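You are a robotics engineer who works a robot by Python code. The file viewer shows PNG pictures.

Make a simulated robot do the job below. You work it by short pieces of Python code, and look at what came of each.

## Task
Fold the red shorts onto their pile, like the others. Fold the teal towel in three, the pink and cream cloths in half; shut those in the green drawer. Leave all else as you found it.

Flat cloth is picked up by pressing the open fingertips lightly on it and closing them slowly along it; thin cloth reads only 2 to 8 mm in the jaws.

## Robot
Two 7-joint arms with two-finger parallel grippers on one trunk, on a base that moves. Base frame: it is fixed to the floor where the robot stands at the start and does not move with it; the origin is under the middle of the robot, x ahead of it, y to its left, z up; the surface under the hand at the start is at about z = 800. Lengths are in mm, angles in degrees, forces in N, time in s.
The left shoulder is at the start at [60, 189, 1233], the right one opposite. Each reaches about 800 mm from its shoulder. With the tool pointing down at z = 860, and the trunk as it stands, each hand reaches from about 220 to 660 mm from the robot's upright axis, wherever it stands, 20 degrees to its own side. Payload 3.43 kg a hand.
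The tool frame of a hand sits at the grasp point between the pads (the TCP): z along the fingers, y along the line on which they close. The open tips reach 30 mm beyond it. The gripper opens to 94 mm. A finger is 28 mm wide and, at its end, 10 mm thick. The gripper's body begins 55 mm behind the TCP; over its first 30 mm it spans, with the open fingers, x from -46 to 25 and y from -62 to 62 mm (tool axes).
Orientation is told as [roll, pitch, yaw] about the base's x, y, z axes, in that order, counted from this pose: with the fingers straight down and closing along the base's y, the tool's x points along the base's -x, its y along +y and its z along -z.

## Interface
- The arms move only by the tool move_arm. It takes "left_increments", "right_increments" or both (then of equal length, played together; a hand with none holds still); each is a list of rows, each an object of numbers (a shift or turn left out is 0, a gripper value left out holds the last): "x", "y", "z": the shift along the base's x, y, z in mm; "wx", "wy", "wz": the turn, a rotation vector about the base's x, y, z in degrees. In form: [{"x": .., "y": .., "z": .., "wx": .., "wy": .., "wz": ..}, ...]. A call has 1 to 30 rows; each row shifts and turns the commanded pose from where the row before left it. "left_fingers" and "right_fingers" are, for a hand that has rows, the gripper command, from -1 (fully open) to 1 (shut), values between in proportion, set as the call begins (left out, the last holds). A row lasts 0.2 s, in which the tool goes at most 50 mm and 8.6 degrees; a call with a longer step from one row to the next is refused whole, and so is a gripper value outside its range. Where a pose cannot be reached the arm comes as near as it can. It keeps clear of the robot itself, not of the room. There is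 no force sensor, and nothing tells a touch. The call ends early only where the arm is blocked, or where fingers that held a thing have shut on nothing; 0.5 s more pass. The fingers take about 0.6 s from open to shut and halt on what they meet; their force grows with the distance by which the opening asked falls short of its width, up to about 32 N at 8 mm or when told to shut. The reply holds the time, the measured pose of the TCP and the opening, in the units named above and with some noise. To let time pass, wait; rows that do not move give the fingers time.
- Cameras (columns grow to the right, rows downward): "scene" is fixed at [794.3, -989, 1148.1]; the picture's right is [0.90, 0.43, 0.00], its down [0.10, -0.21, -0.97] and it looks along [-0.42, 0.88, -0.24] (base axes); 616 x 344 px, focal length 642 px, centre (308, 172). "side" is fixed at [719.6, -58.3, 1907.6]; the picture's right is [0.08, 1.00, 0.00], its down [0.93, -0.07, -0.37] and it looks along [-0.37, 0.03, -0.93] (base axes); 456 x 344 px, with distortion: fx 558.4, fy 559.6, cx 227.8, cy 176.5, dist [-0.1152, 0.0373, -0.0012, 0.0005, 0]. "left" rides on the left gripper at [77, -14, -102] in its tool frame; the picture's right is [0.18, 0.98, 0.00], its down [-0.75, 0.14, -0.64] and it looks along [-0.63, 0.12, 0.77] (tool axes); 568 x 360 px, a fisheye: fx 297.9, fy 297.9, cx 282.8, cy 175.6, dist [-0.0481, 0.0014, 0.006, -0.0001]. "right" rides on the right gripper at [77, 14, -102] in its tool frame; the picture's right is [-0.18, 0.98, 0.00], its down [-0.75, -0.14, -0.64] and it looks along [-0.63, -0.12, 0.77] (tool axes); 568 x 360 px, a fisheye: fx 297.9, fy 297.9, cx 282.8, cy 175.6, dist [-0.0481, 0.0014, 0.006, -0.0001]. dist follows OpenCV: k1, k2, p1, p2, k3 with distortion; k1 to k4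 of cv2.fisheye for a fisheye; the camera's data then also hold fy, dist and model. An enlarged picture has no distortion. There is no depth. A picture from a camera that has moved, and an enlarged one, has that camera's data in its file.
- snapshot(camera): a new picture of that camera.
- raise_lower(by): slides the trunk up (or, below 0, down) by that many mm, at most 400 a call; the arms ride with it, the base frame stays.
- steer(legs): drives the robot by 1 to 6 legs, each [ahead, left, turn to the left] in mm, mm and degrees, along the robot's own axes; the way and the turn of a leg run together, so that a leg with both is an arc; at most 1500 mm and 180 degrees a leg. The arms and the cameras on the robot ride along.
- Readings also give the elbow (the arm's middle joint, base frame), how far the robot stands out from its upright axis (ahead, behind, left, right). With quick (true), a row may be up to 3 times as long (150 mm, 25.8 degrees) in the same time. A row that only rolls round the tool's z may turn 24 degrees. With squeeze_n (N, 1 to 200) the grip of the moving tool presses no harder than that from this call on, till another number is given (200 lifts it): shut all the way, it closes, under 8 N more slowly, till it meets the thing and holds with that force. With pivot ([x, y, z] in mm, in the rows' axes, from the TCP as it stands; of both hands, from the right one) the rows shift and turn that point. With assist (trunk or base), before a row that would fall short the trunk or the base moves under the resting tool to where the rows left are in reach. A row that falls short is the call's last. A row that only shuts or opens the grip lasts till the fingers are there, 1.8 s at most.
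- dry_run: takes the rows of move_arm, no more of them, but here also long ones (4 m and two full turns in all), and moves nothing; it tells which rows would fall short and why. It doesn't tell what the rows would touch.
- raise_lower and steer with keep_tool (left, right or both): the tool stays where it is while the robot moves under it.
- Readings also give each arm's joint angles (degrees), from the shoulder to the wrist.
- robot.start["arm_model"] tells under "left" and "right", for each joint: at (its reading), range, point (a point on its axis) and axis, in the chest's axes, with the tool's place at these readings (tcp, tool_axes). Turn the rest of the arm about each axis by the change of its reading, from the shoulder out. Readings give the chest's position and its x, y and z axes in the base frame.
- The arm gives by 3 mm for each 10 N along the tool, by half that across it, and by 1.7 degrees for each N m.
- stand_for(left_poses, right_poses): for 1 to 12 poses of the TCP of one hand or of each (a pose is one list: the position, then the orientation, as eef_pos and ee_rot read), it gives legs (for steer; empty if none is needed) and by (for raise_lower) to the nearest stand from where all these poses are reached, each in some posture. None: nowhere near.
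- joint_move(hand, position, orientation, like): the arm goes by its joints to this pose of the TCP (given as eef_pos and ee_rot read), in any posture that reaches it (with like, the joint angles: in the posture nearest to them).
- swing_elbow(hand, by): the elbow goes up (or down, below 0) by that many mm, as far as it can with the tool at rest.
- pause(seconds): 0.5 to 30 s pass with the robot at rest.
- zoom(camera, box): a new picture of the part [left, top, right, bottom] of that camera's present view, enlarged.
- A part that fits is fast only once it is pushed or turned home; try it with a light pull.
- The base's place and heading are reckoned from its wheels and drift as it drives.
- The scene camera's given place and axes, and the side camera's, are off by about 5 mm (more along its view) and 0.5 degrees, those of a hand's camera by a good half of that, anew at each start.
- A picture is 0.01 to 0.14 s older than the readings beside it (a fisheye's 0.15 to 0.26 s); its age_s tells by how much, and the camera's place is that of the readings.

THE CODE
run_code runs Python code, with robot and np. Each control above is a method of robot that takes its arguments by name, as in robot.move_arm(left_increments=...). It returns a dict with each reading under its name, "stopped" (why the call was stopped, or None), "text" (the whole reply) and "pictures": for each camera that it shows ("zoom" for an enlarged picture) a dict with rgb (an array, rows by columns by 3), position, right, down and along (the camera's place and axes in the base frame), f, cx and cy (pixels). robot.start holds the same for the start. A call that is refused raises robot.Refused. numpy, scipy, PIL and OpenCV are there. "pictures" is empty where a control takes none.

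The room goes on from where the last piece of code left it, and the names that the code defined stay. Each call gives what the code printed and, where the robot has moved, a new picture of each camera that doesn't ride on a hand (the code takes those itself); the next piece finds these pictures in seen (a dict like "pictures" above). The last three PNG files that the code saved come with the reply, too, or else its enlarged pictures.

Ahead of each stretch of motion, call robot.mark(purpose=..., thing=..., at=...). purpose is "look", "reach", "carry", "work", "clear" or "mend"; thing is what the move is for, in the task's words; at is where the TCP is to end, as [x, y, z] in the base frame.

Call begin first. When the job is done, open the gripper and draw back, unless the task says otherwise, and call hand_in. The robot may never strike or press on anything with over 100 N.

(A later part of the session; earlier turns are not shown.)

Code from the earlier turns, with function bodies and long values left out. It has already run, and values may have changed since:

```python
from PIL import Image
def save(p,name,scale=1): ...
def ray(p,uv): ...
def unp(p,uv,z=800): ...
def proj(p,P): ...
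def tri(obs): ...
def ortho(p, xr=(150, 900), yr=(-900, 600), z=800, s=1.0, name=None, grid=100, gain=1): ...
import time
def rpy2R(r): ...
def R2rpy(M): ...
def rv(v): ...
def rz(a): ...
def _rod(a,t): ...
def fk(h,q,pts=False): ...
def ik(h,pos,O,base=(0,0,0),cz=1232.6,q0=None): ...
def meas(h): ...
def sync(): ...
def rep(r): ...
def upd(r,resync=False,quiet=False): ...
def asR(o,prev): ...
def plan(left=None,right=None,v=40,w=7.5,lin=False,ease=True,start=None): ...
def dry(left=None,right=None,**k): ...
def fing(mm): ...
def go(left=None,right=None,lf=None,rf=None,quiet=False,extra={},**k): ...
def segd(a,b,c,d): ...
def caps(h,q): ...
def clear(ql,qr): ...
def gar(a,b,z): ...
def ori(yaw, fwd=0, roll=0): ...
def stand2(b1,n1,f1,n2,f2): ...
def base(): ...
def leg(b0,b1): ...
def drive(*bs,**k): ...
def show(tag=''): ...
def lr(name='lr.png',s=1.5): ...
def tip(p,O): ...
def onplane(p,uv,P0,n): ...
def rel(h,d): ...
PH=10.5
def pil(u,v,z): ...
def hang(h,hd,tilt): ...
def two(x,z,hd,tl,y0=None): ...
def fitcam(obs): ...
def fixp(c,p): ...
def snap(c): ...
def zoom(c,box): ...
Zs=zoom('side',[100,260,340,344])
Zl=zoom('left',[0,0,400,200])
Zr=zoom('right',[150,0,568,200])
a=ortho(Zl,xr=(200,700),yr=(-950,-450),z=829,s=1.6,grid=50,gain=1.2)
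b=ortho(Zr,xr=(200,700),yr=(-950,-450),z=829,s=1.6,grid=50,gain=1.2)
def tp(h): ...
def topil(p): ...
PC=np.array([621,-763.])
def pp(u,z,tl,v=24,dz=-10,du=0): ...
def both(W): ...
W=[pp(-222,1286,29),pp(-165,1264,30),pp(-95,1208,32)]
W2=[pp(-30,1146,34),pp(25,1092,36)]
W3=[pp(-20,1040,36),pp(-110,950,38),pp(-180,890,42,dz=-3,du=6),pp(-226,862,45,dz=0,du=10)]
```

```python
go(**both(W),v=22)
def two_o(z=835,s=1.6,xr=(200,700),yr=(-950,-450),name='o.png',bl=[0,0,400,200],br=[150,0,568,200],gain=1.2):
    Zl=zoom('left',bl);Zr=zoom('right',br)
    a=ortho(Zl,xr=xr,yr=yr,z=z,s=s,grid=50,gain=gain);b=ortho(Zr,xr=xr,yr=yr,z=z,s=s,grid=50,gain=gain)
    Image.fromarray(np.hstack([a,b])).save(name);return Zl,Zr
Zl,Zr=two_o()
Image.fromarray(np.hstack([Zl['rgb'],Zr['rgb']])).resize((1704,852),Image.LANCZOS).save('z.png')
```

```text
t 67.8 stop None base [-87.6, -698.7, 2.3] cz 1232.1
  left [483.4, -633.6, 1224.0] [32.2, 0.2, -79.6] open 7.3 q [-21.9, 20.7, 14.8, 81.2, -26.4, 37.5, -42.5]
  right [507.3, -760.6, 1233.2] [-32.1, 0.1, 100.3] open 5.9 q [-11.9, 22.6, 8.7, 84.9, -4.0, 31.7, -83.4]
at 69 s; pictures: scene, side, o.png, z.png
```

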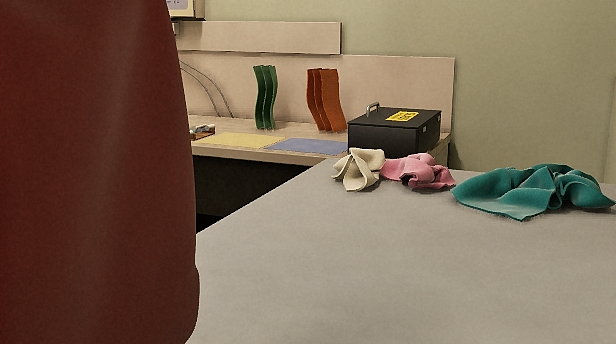

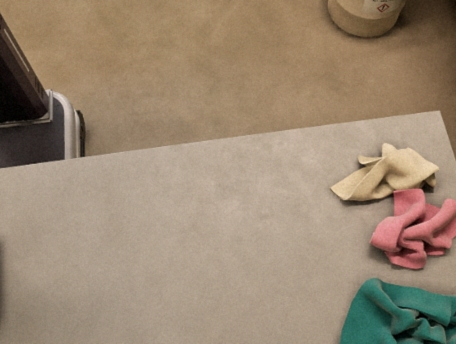

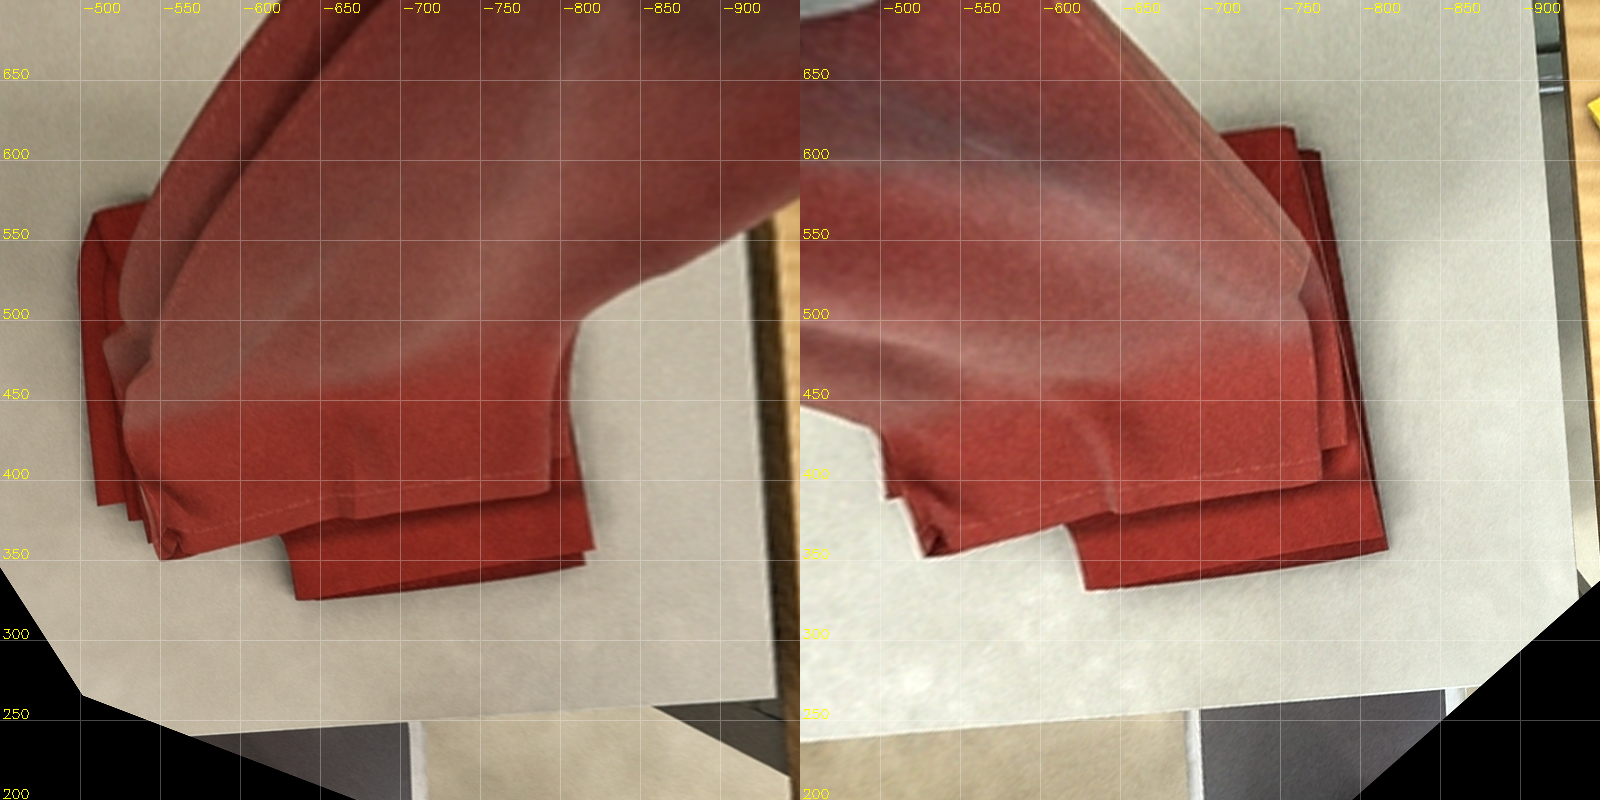

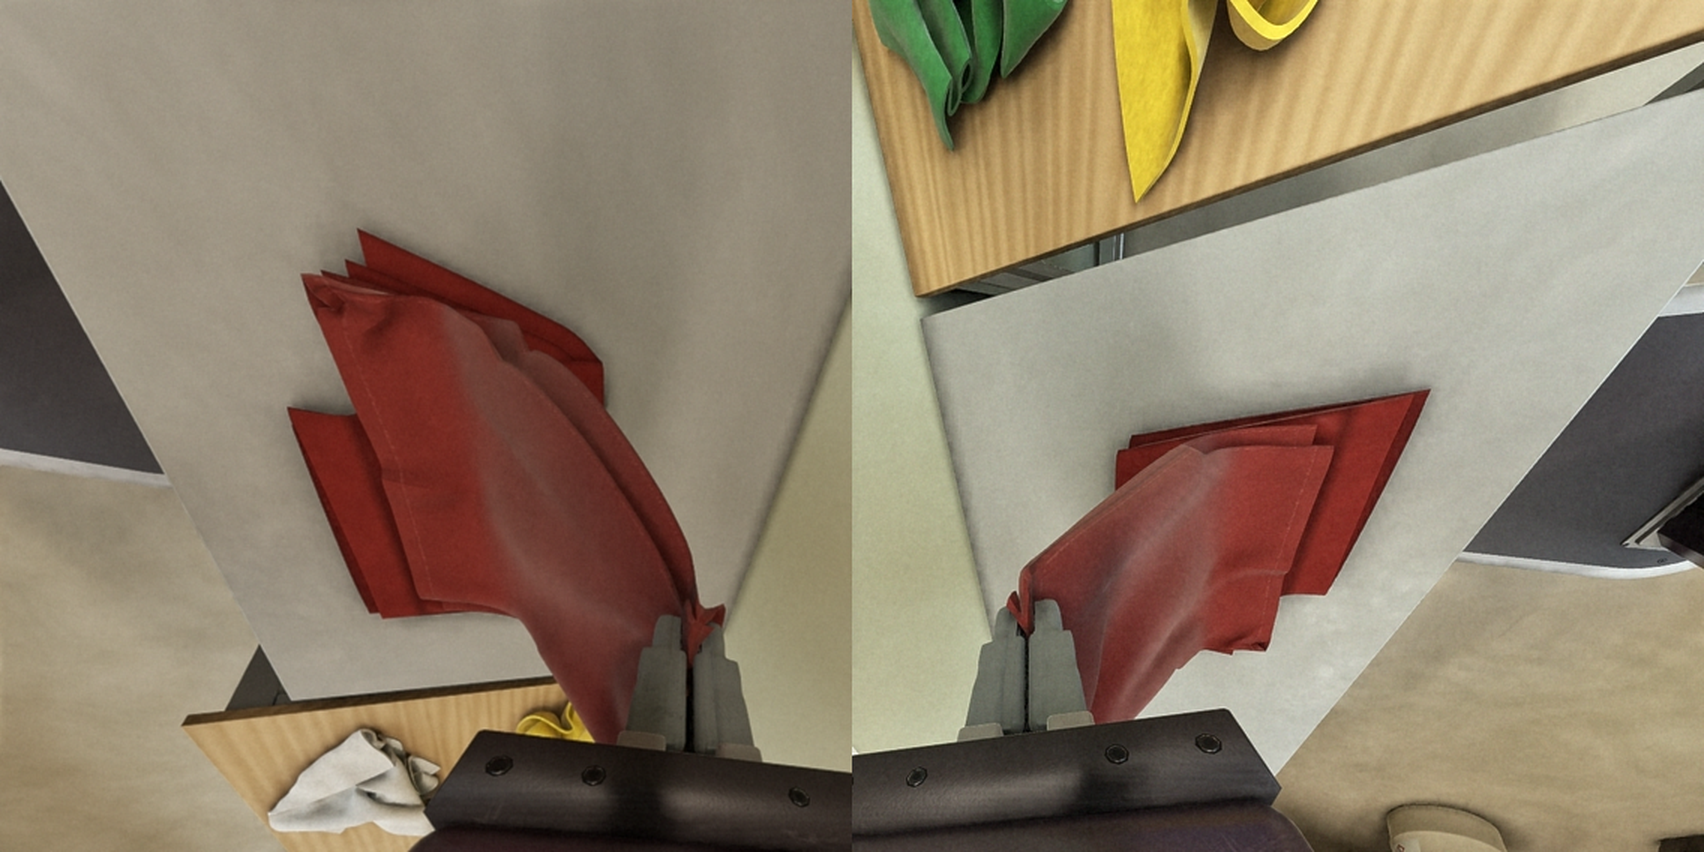

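```python
def shoulder(h,b=None):
    b=base() if b is None else np.array(b,float);return np.r_[b[:2],0]+rz(b[2])@[63,188.9 if h=='left' else -188.7,0]
def inplane(h,p,yaw,tl,b=None):
    d=np.array(p,float)-shoulder(h,b);a=np.degrees(np.arctan2(d[1],d[0]))
    return rz(a)@rv([0,-tl,0])@ori(yaw-a)
def pp(u,z,tl,v=24,dz=-10,du=0):
    pr=pil(u,v,z);return tip(pil(u+du,v+129.5,z+dz),hang('left',PH,tl)),tip(pr,inplane('right',pr,PH+90,tl))
W2=[pp(-15,1160,34,dz=-7),pp(52,1104,36,dz=-5,du=3)]
W3=[pp(5,1068,36,dz=-8),pp(-100,962,38),pp(-175,895,42,dz=-3,du=6),pp(-226,862,45,dz=0,du=10)]
r=dry(**both(W2+W3),v=30)
r=dry(**both(W2),v=30)
if 'every row' in r['text']:
    go(**both(W2),v=22)
    Zl,Zr=two_o()
    Image.fromarray(np.hstack([Zl['rgb'],Zr['rgb']])).resize((1704,852),Image.LANCZOS).save('z.png')
```

```text
20 rows: every row is in reach
8 rows: every row is in reach
t 71.6 stop None base [-87.6, -698.7, 2.3] cz 1231.9
  left [629.6, -605.7, 1123.0] [35.7, 0.0, -79.7] open 7.3 q [-14.6, 57.4, 6.1, 47.7, -22.0, 37.0, -53.4]
  right [650.5, -734.8, 1127.5] [-36.1, -1.3, 101.0] open 5.9 q [-10.5, 61.3, 1.2, 46.7, 0.1, 34.5, -88.0]
at 72 s; pictures: scene, side, o.png, z.png
```

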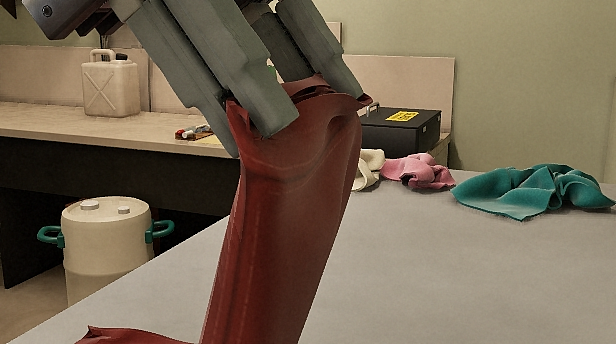

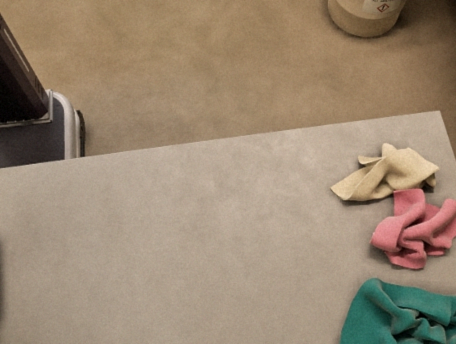

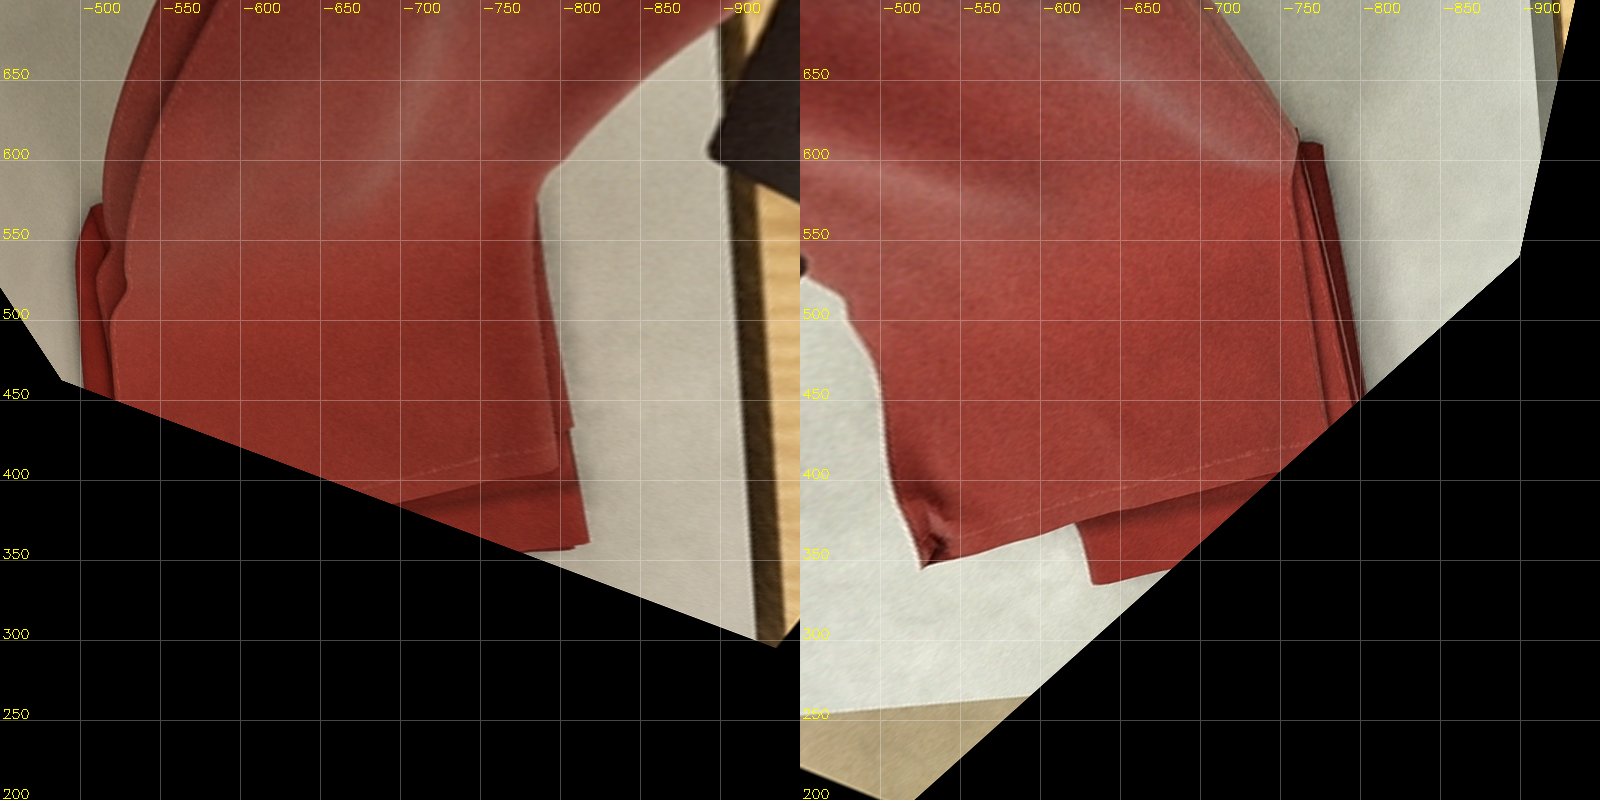

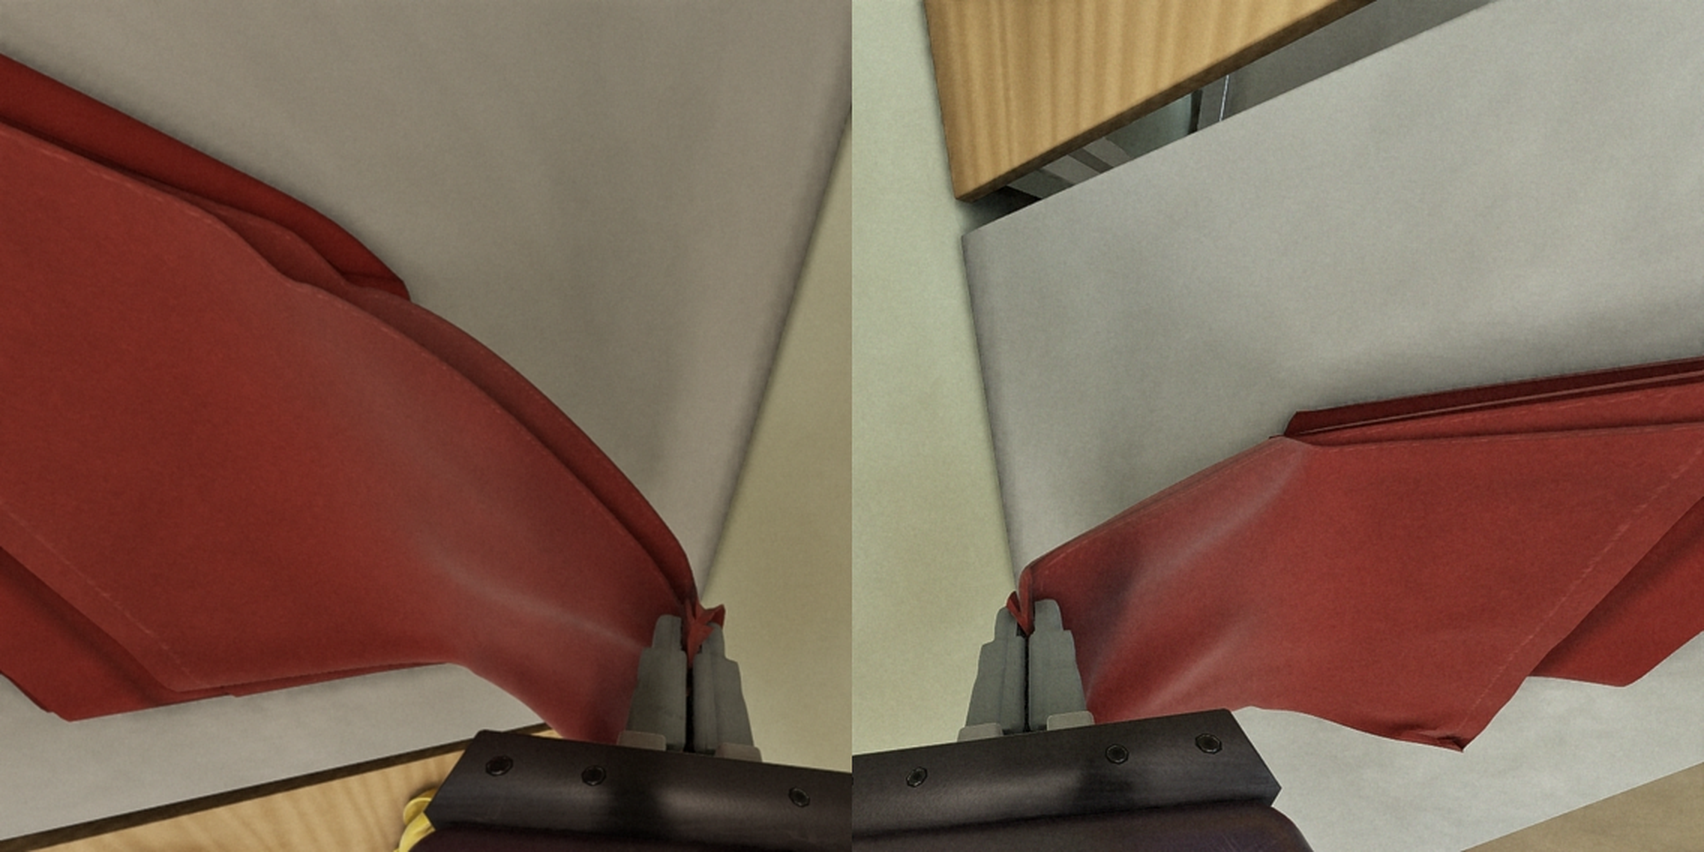

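```python
W3=[pp(56,1100,36,dz=-3,du=20),pp(5,1066,36,dz=-8,du=5),pp(-95,960,38),pp(-165,892,42,dz=-3,du=6),pp(-220,856,46,dz=0,du=10)]
r=dry(**both(W3),v=25)
if 'every row' in r['text']:
    robot.mark(purpose='work',thing='red shorts',at=W3[-1][1][0].tolist())
    go(**both(W3),v=25)
    Zl,Zr=two_o(z=845,bl=[0,0,500,250],br=[68,0,568,250])
    lr()
```

```text
18 rows: every row is in reach
t 76.1 stop None base [-87.6, -698.7, 2.3] cz 1230.2
  left [364.7, -655.5, 876.9] [46.1, 0.0, -79.4] open 7.0 q [-36.8, 25.3, 94.3, 42.0, -117.3, 35.2, 67.1]
  right [378.4, -785.5, 877.3] [-46.1, -2.6, 101.7] open 6.2 q [-11.8, 51.3, 39.7, 100.5, -0.1, -57.8, -86.5]
at 76 s; pictures: scene, side, o.png, lr.png
```

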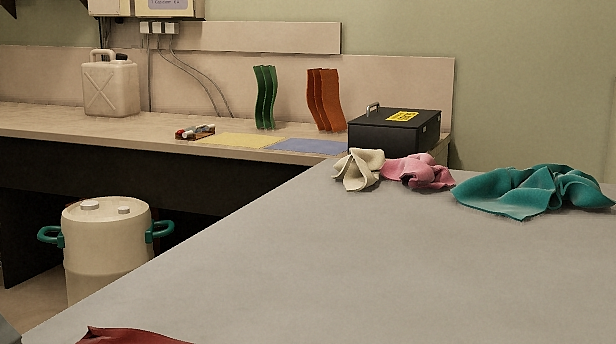

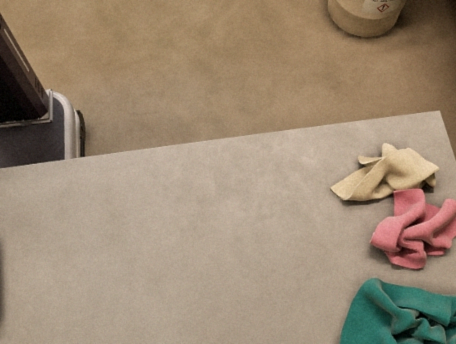

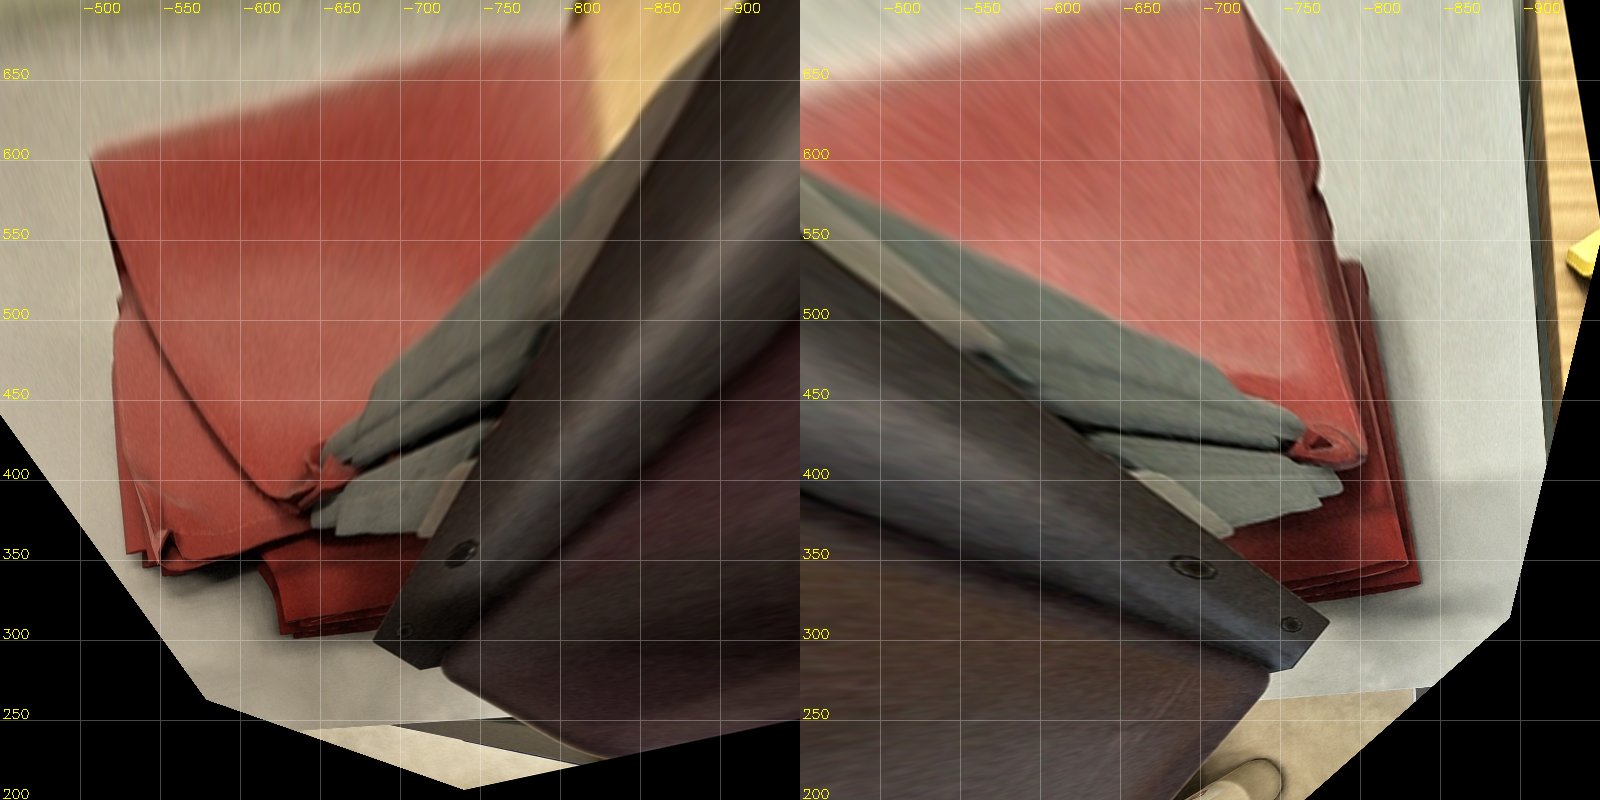

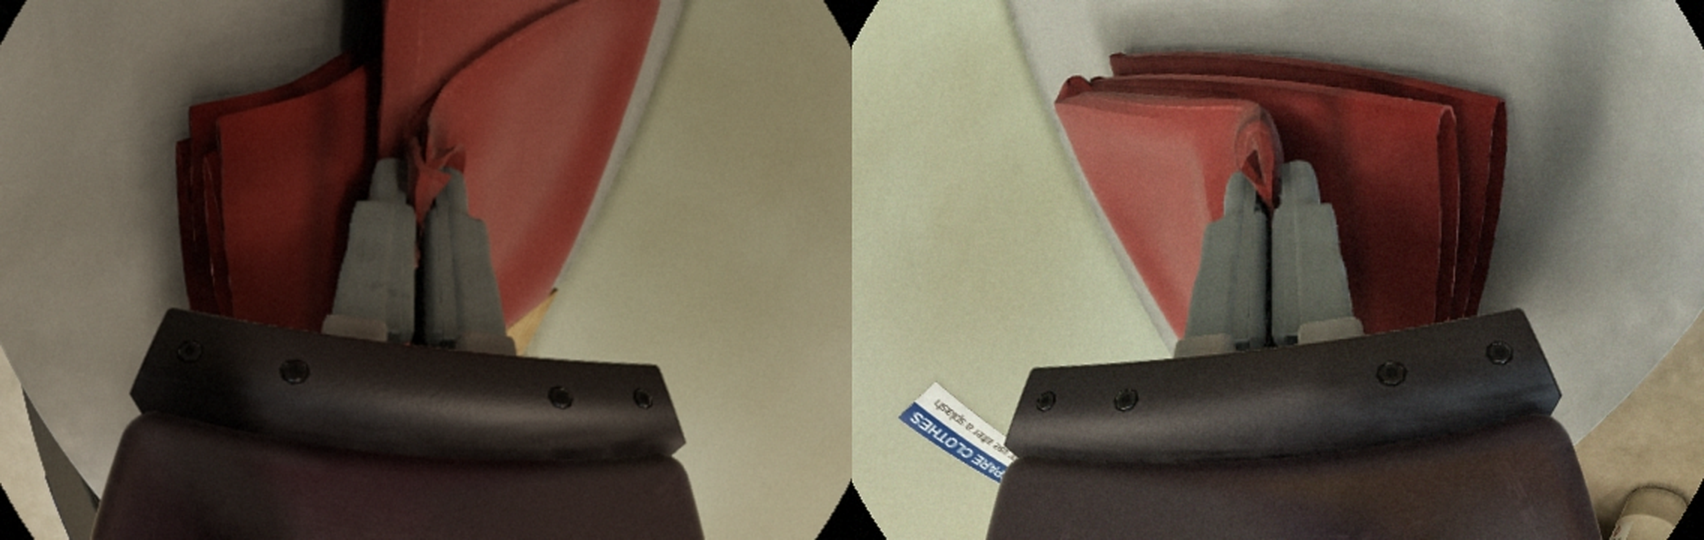

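```python
W4=[pp(-228,854,46,dz=0,du=10)]
W5=[pp(-255,851,44,dz=0,du=10),pp(-285,856,38,dz=0,du=10),pp(-295,900,25,dz=0,du=10),pp(-270,990,10,dz=0,du=10)]
r=dry(**both(W4+W5),v=20)
```

```text
12 rows: every row is in reach
at 76 s; pictures: scene, side
```

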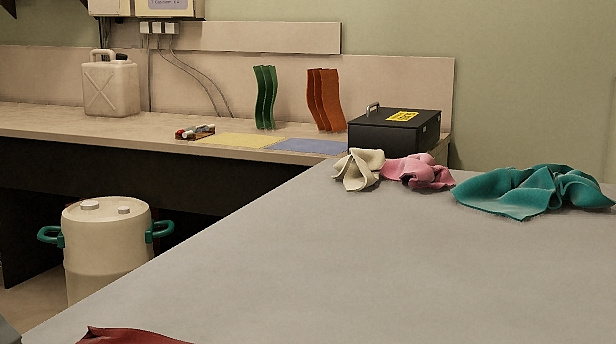

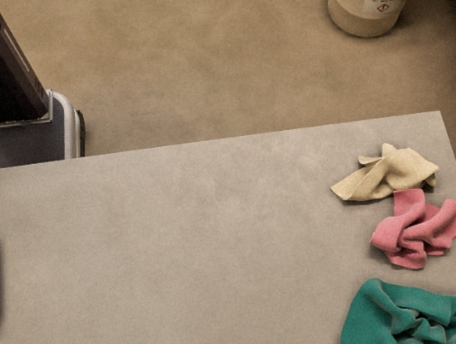

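```python
robot.mark(purpose='clear',thing='red shorts',at=W5[-1][1][0].tolist())
go(**both(W4),lf=24,rf=24,quiet=True);show()
go(**both(W5[:2]),v=15,quiet=True);show()
lr('lr0.png')
go(**both(W5[2:]),v=35)
Zl,Zr=two_o(z=845,bl=[0,0,500,250],br=[68,0,568,250])
lr()
```

```text
l: cmd [ 357.5 -655.7  874.8] meas [357.2, -656.4, 875.4] rot [46.0, 0.0, -79.4] op 24.1 | r: cmd [ 371.5 -786.3  874.8] meas [370.4, -787.7, 874.4] rot [-46.0, -2.6, 101.7] op 24.1 |
 l: cmd [ 304.5 -665.6  879.6] meas [303.7, -667.1, 880.4] rot [38.0, 0.2, -79.4] op 24.1 | r: cmd [ 318.5 -796.1  879.6] meas [317.5, -796.9, 880.0] rot [-38.1, -2.6, 101.3] op 24.1 |
t 80.7 stop None base [-87.6, -698.7, 2.3] cz 1235.3
  left [331.8, -662.2, 1020.0] [9.9, 0.1, -79.5] open 24.1 q [-28.2, 40.8, -2.1, 118.3, -22.0, 16.1, -32.8]
  right [344.6, -790.2, 1018.9] [-10.1, -0.7, 100.5] open 24.1 q [-12.5, 27.2, 18.8, 113.1, -0.7, 10.6, -85.1]
at 81 s; pictures: scene, side, lr0.png, o.png, lr.png
```

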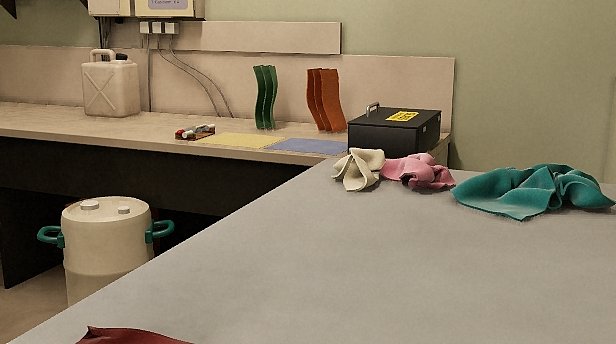

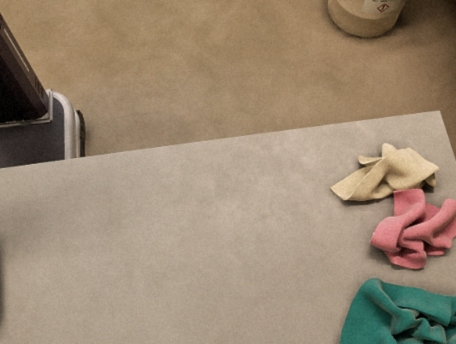

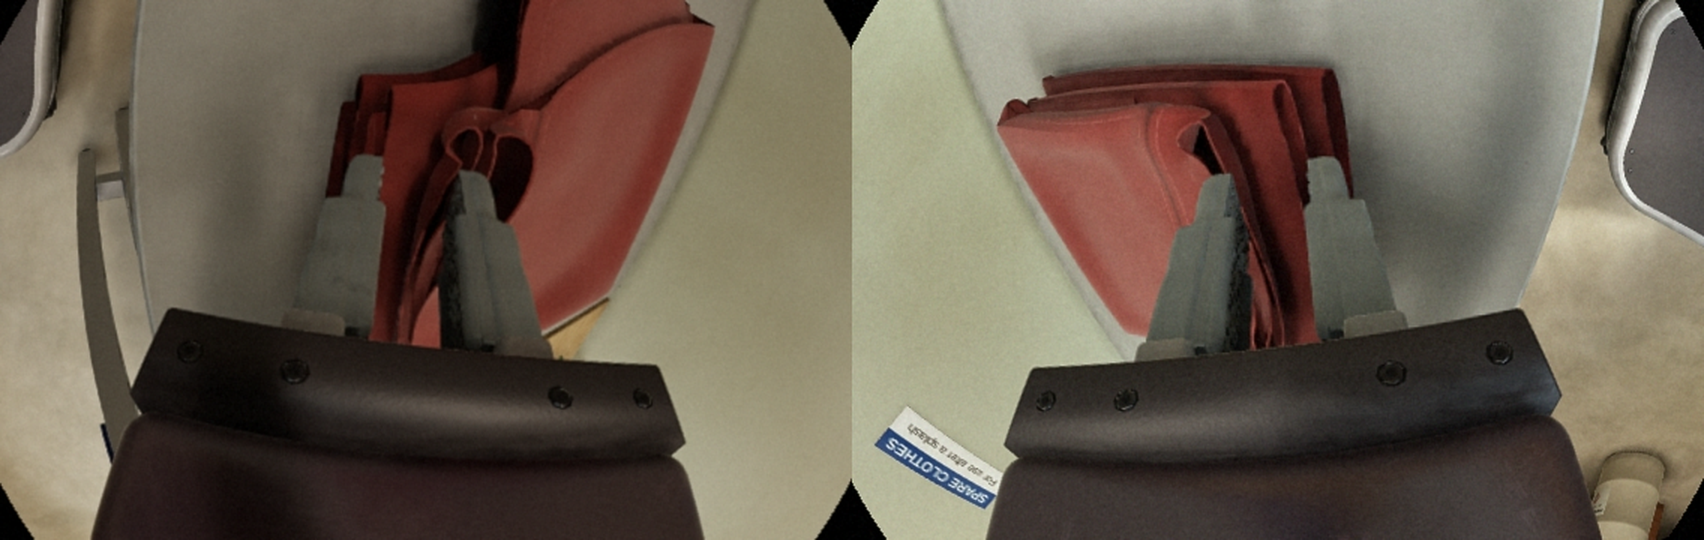

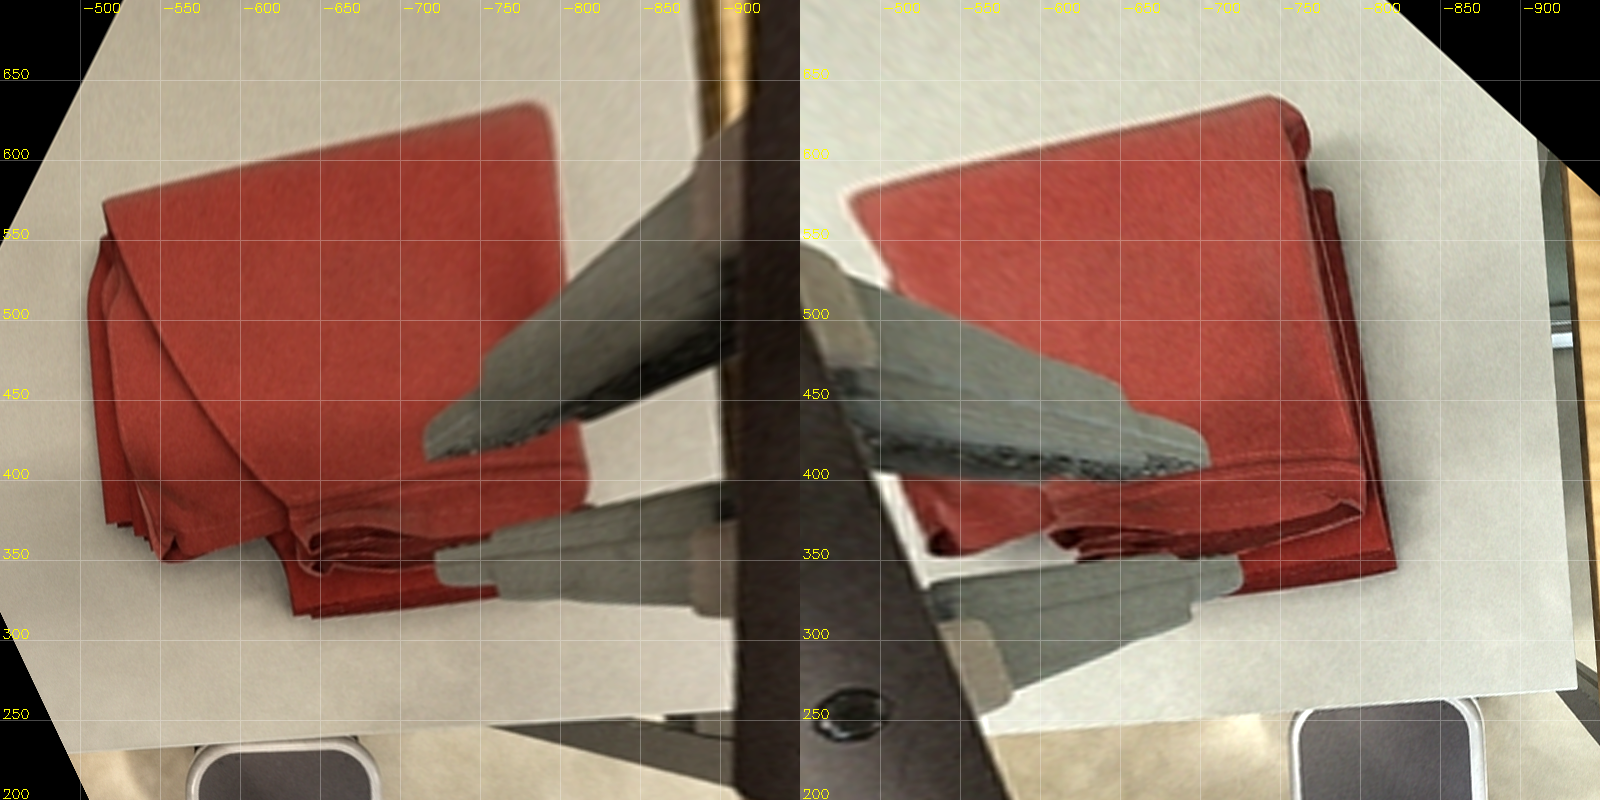

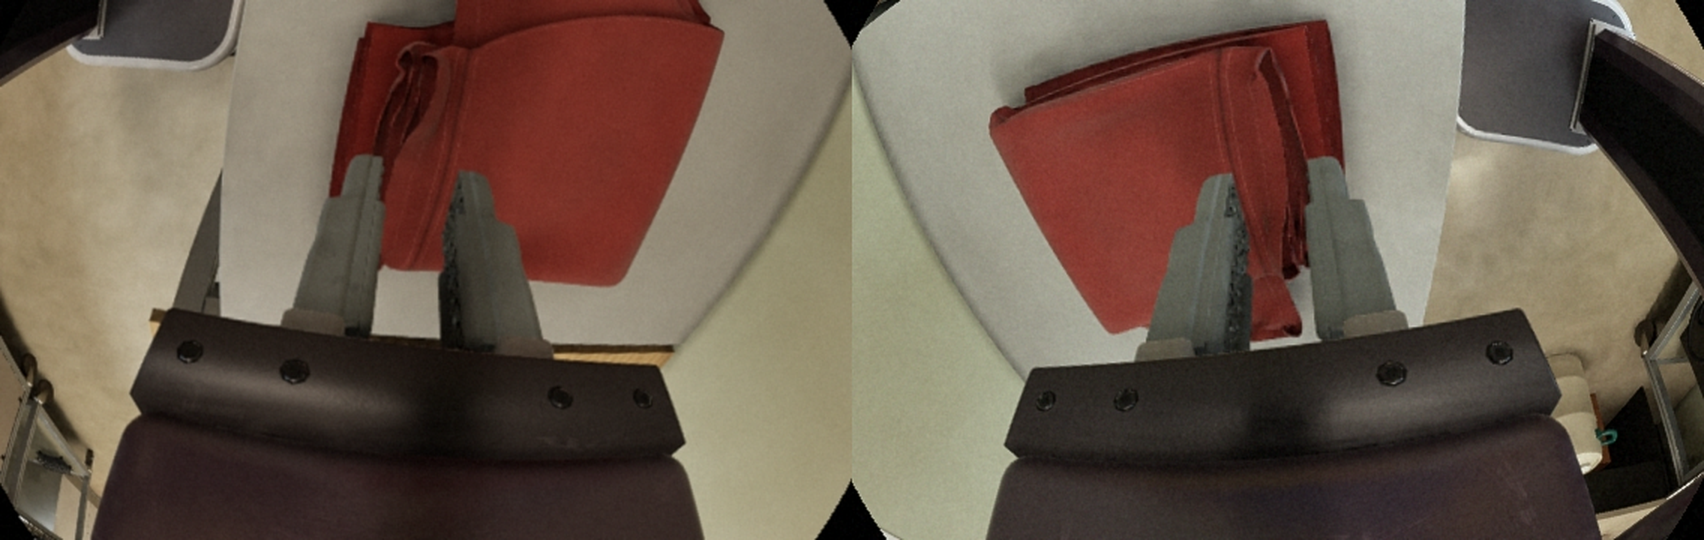

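```python
Za=zoom('left',[200,0,500,210]);Zb=zoom('right',[70,0,370,240])
Image.fromarray(np.hstack([Za['rgb'],Zb['rgb']])).resize((1988,994),Image.LANCZOS).save('z.png')
print(Za['rgb'].shape,Zb['rgb'].shape)
```

```text
(568, 568, 3) (568, 568, 3)
at 81 s; pictures: z.png
```

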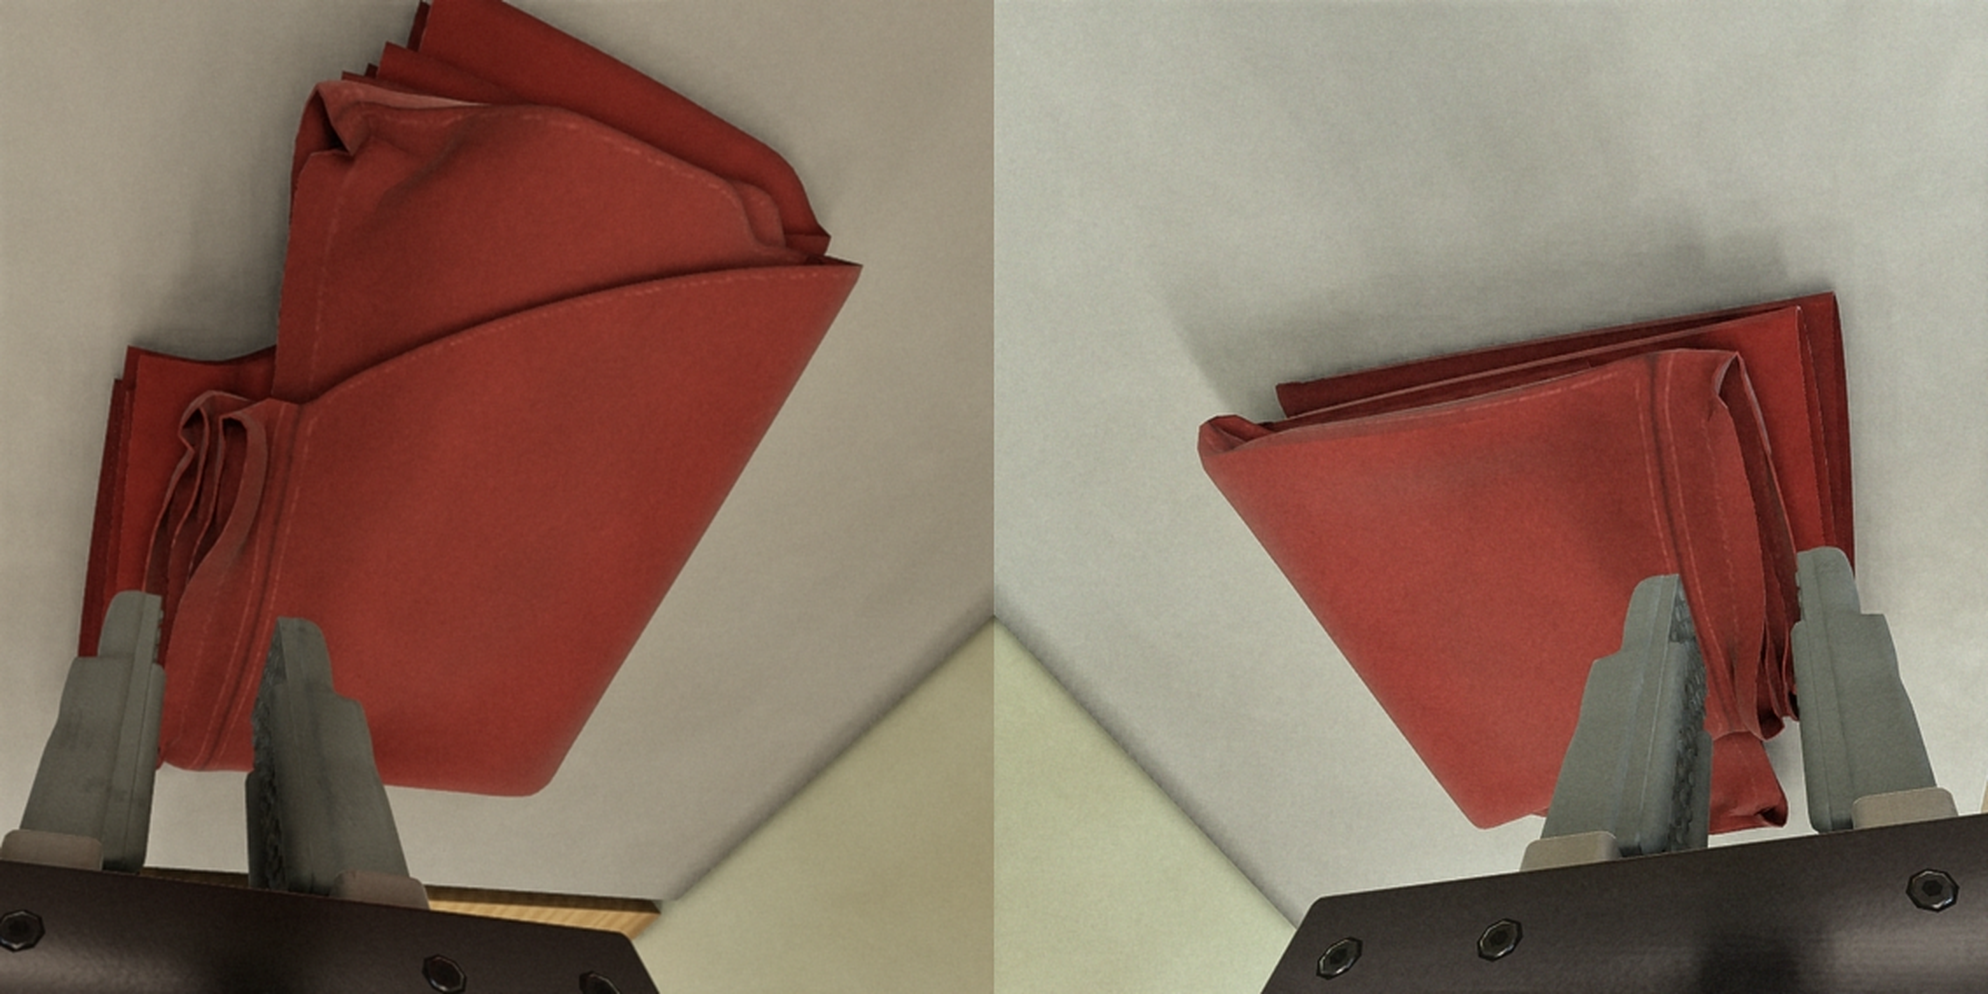

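```python
def t2(a,b): X,e=tri([(Za,np.array(a)/1.75),(Zb,(np.array(b)-[994,0])/1.75)]);return X,topil(X),np.round(e,1)
print('far left',t2((861,266),(1482,828)))
print('far right',t2((535,795),(1203,462)))
print('waist right',t2((160,765),(1737,353)))
print('waist left top',t2((228,415),(1765,738)))
print('seam left',t2((300,404),(1718,738)))
print('hem outer',t2((318,84),(1785,824)))
```

```text
far left (array([ 546.1, -521.6,  873.2]), array([-29.7, 251. , 873.2]), array([1.1, 1.1]))
far right (array([ 590.4, -764.4,  883.8]), array([-30.3,   4.2, 883.8]), array([2.4, 2.4]))
waist right (array([ 377.8, -805.8,  860.9]), array([-246.9,    2.3,  860.9]), array([2.2, 2.2]))
waist left top (array([ 355.7, -636.8,  875.4]), array([-237.9,  172.5,  875.4]), array([6., 6.]))
seam left (array([ 381.1, -626.6,  868.5]), array([-211.1,  177.9,  868.5]), array([6.3, 6.3]))
hem outer (array([ 348.7, -551.8,  861.2]), array([-229.2,  257.3,  861.2]), array([2.3, 2.3]))
at 81 s; pictures: none, as the robot has not moved
```

```python
O=ori(PH,24)
def pr2(z,u=-14): return tip(pil(u,208,z),O),tip(pil(u,58,z),O)
m=(tip(pil(-150,225,975),ori(-35,16)),tip(pil(-150,25,975),ori(56,16)))
W=[m,pr2(905),pr2(852)]
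r=dry(**both(W+[pr2(842)]),v=35)
if 'every row' in r['text']:
    robot.mark(purpose='work',thing='red shorts',at=W[-1][1][0].tolist())
    go(**both(W),v=35,lf=66,rf=66);show()
    lr()
```

```text
16 rows: every row is in reach
t 84.2 stop None base [-87.6, -698.7, 2.3] cz 1235.4
  left [556.9, -563.9, 880.3] [0.0, -23.9, 10.6] open 65.5 q [-10.3, 82.4, -6.5, 66.4, -27.1, 16.6, 43.2]
  right [583.8, -709.8, 879.9] [-0.2, -23.8, 10.6] open 65.8 q [-14.9, 86.4, -0.6, 45.7, -6.8, 24.9, 12.2]
 l: cmd [ 557.3 -563.3  879.4] meas [556.9, -563.9, 880.3] rot [0.0, -23.9, 10.6] op 65.5 | r: cmd [ 584.7 -710.7  879.4] meas [583.8, -709.8, 879.9] rot [-0.2, -23.8, 10.6] op 65.8 |
at 84 s; pictures: scene, side, lr.png
```

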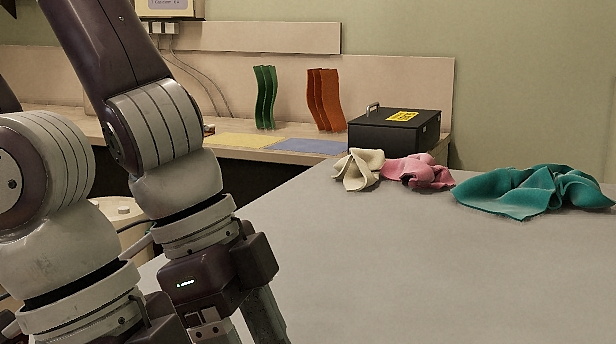

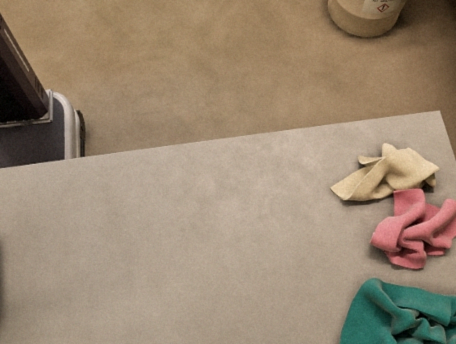

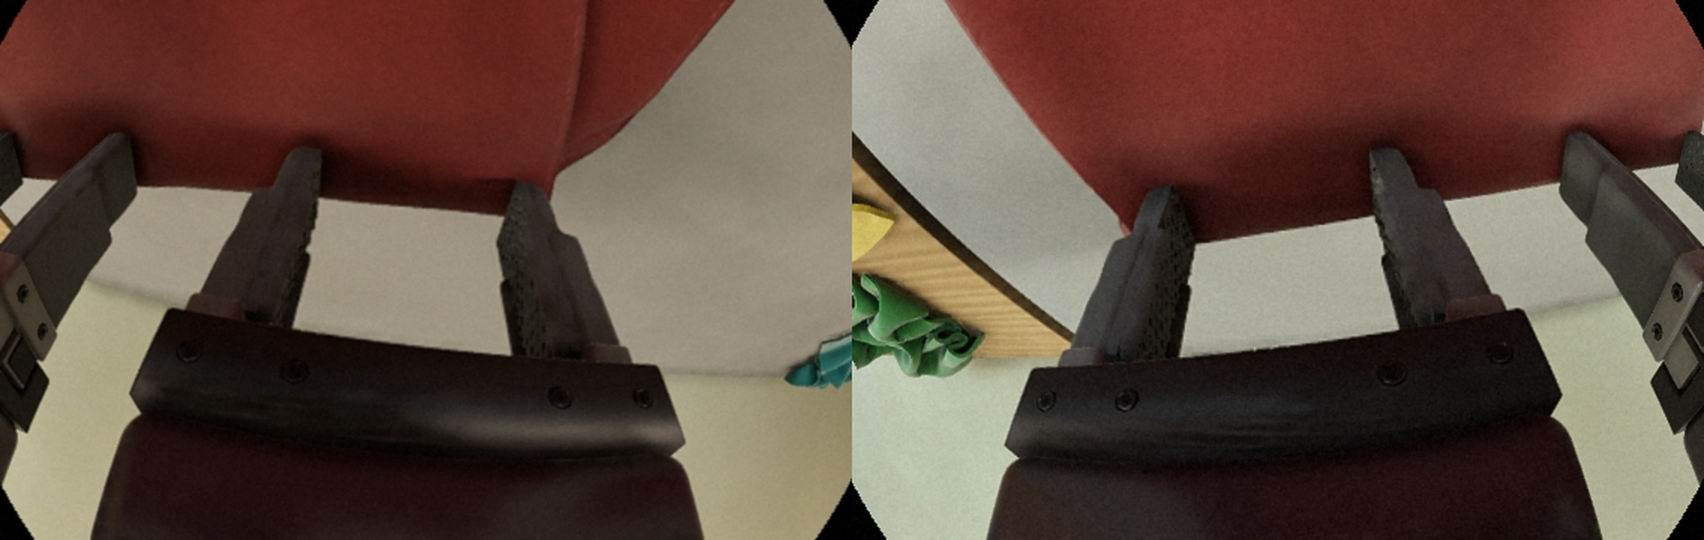

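```python
go(**both([pr2(843)]),quiet=True);show()
robot.mark(purpose='clear',thing='red shorts',at=[480,-800,1010])
W=[pr2(900,-20),(tip([470,-520,985],ori(4,0)),tip([440,-860,985],ori(4,0)))]
go(**both(W),v=40)
Zl,Zr=two_o(z=850,bl=[0,0,500,250],br=[68,0,568,250])
lr()
```

```text
l: cmd [ 557.3 -563.3  870.4] meas [557.2, -564.5, 875.9] rot [-0.2, -24.3, 10.6] op 65.5 | r: cmd [ 584.7 -710.7  870.4] meas [584.5, -710.1, 875.7] rot [-0.2, -24.2, 10.6] op 65.8 |
t 87.0 stop None base [-87.6, -698.7, 2.3] cz 1235.2
  left [469.2, -521.4, 1014.8] [-0.1, 0.1, 4.2] open 65.5 q [-3.8, 60.0, -8.1, 82.2, 0.1, 45.7, 5.6]
  right [439.6, -859.6, 1014.3] [-0.1, 0.1, 4.0] open 65.8 q [-1.0, 45.6, 8.7, 87.1, -0.1, 38.5, -0.7]
at 87 s; pictures: scene, side, o.png, lr.png
```

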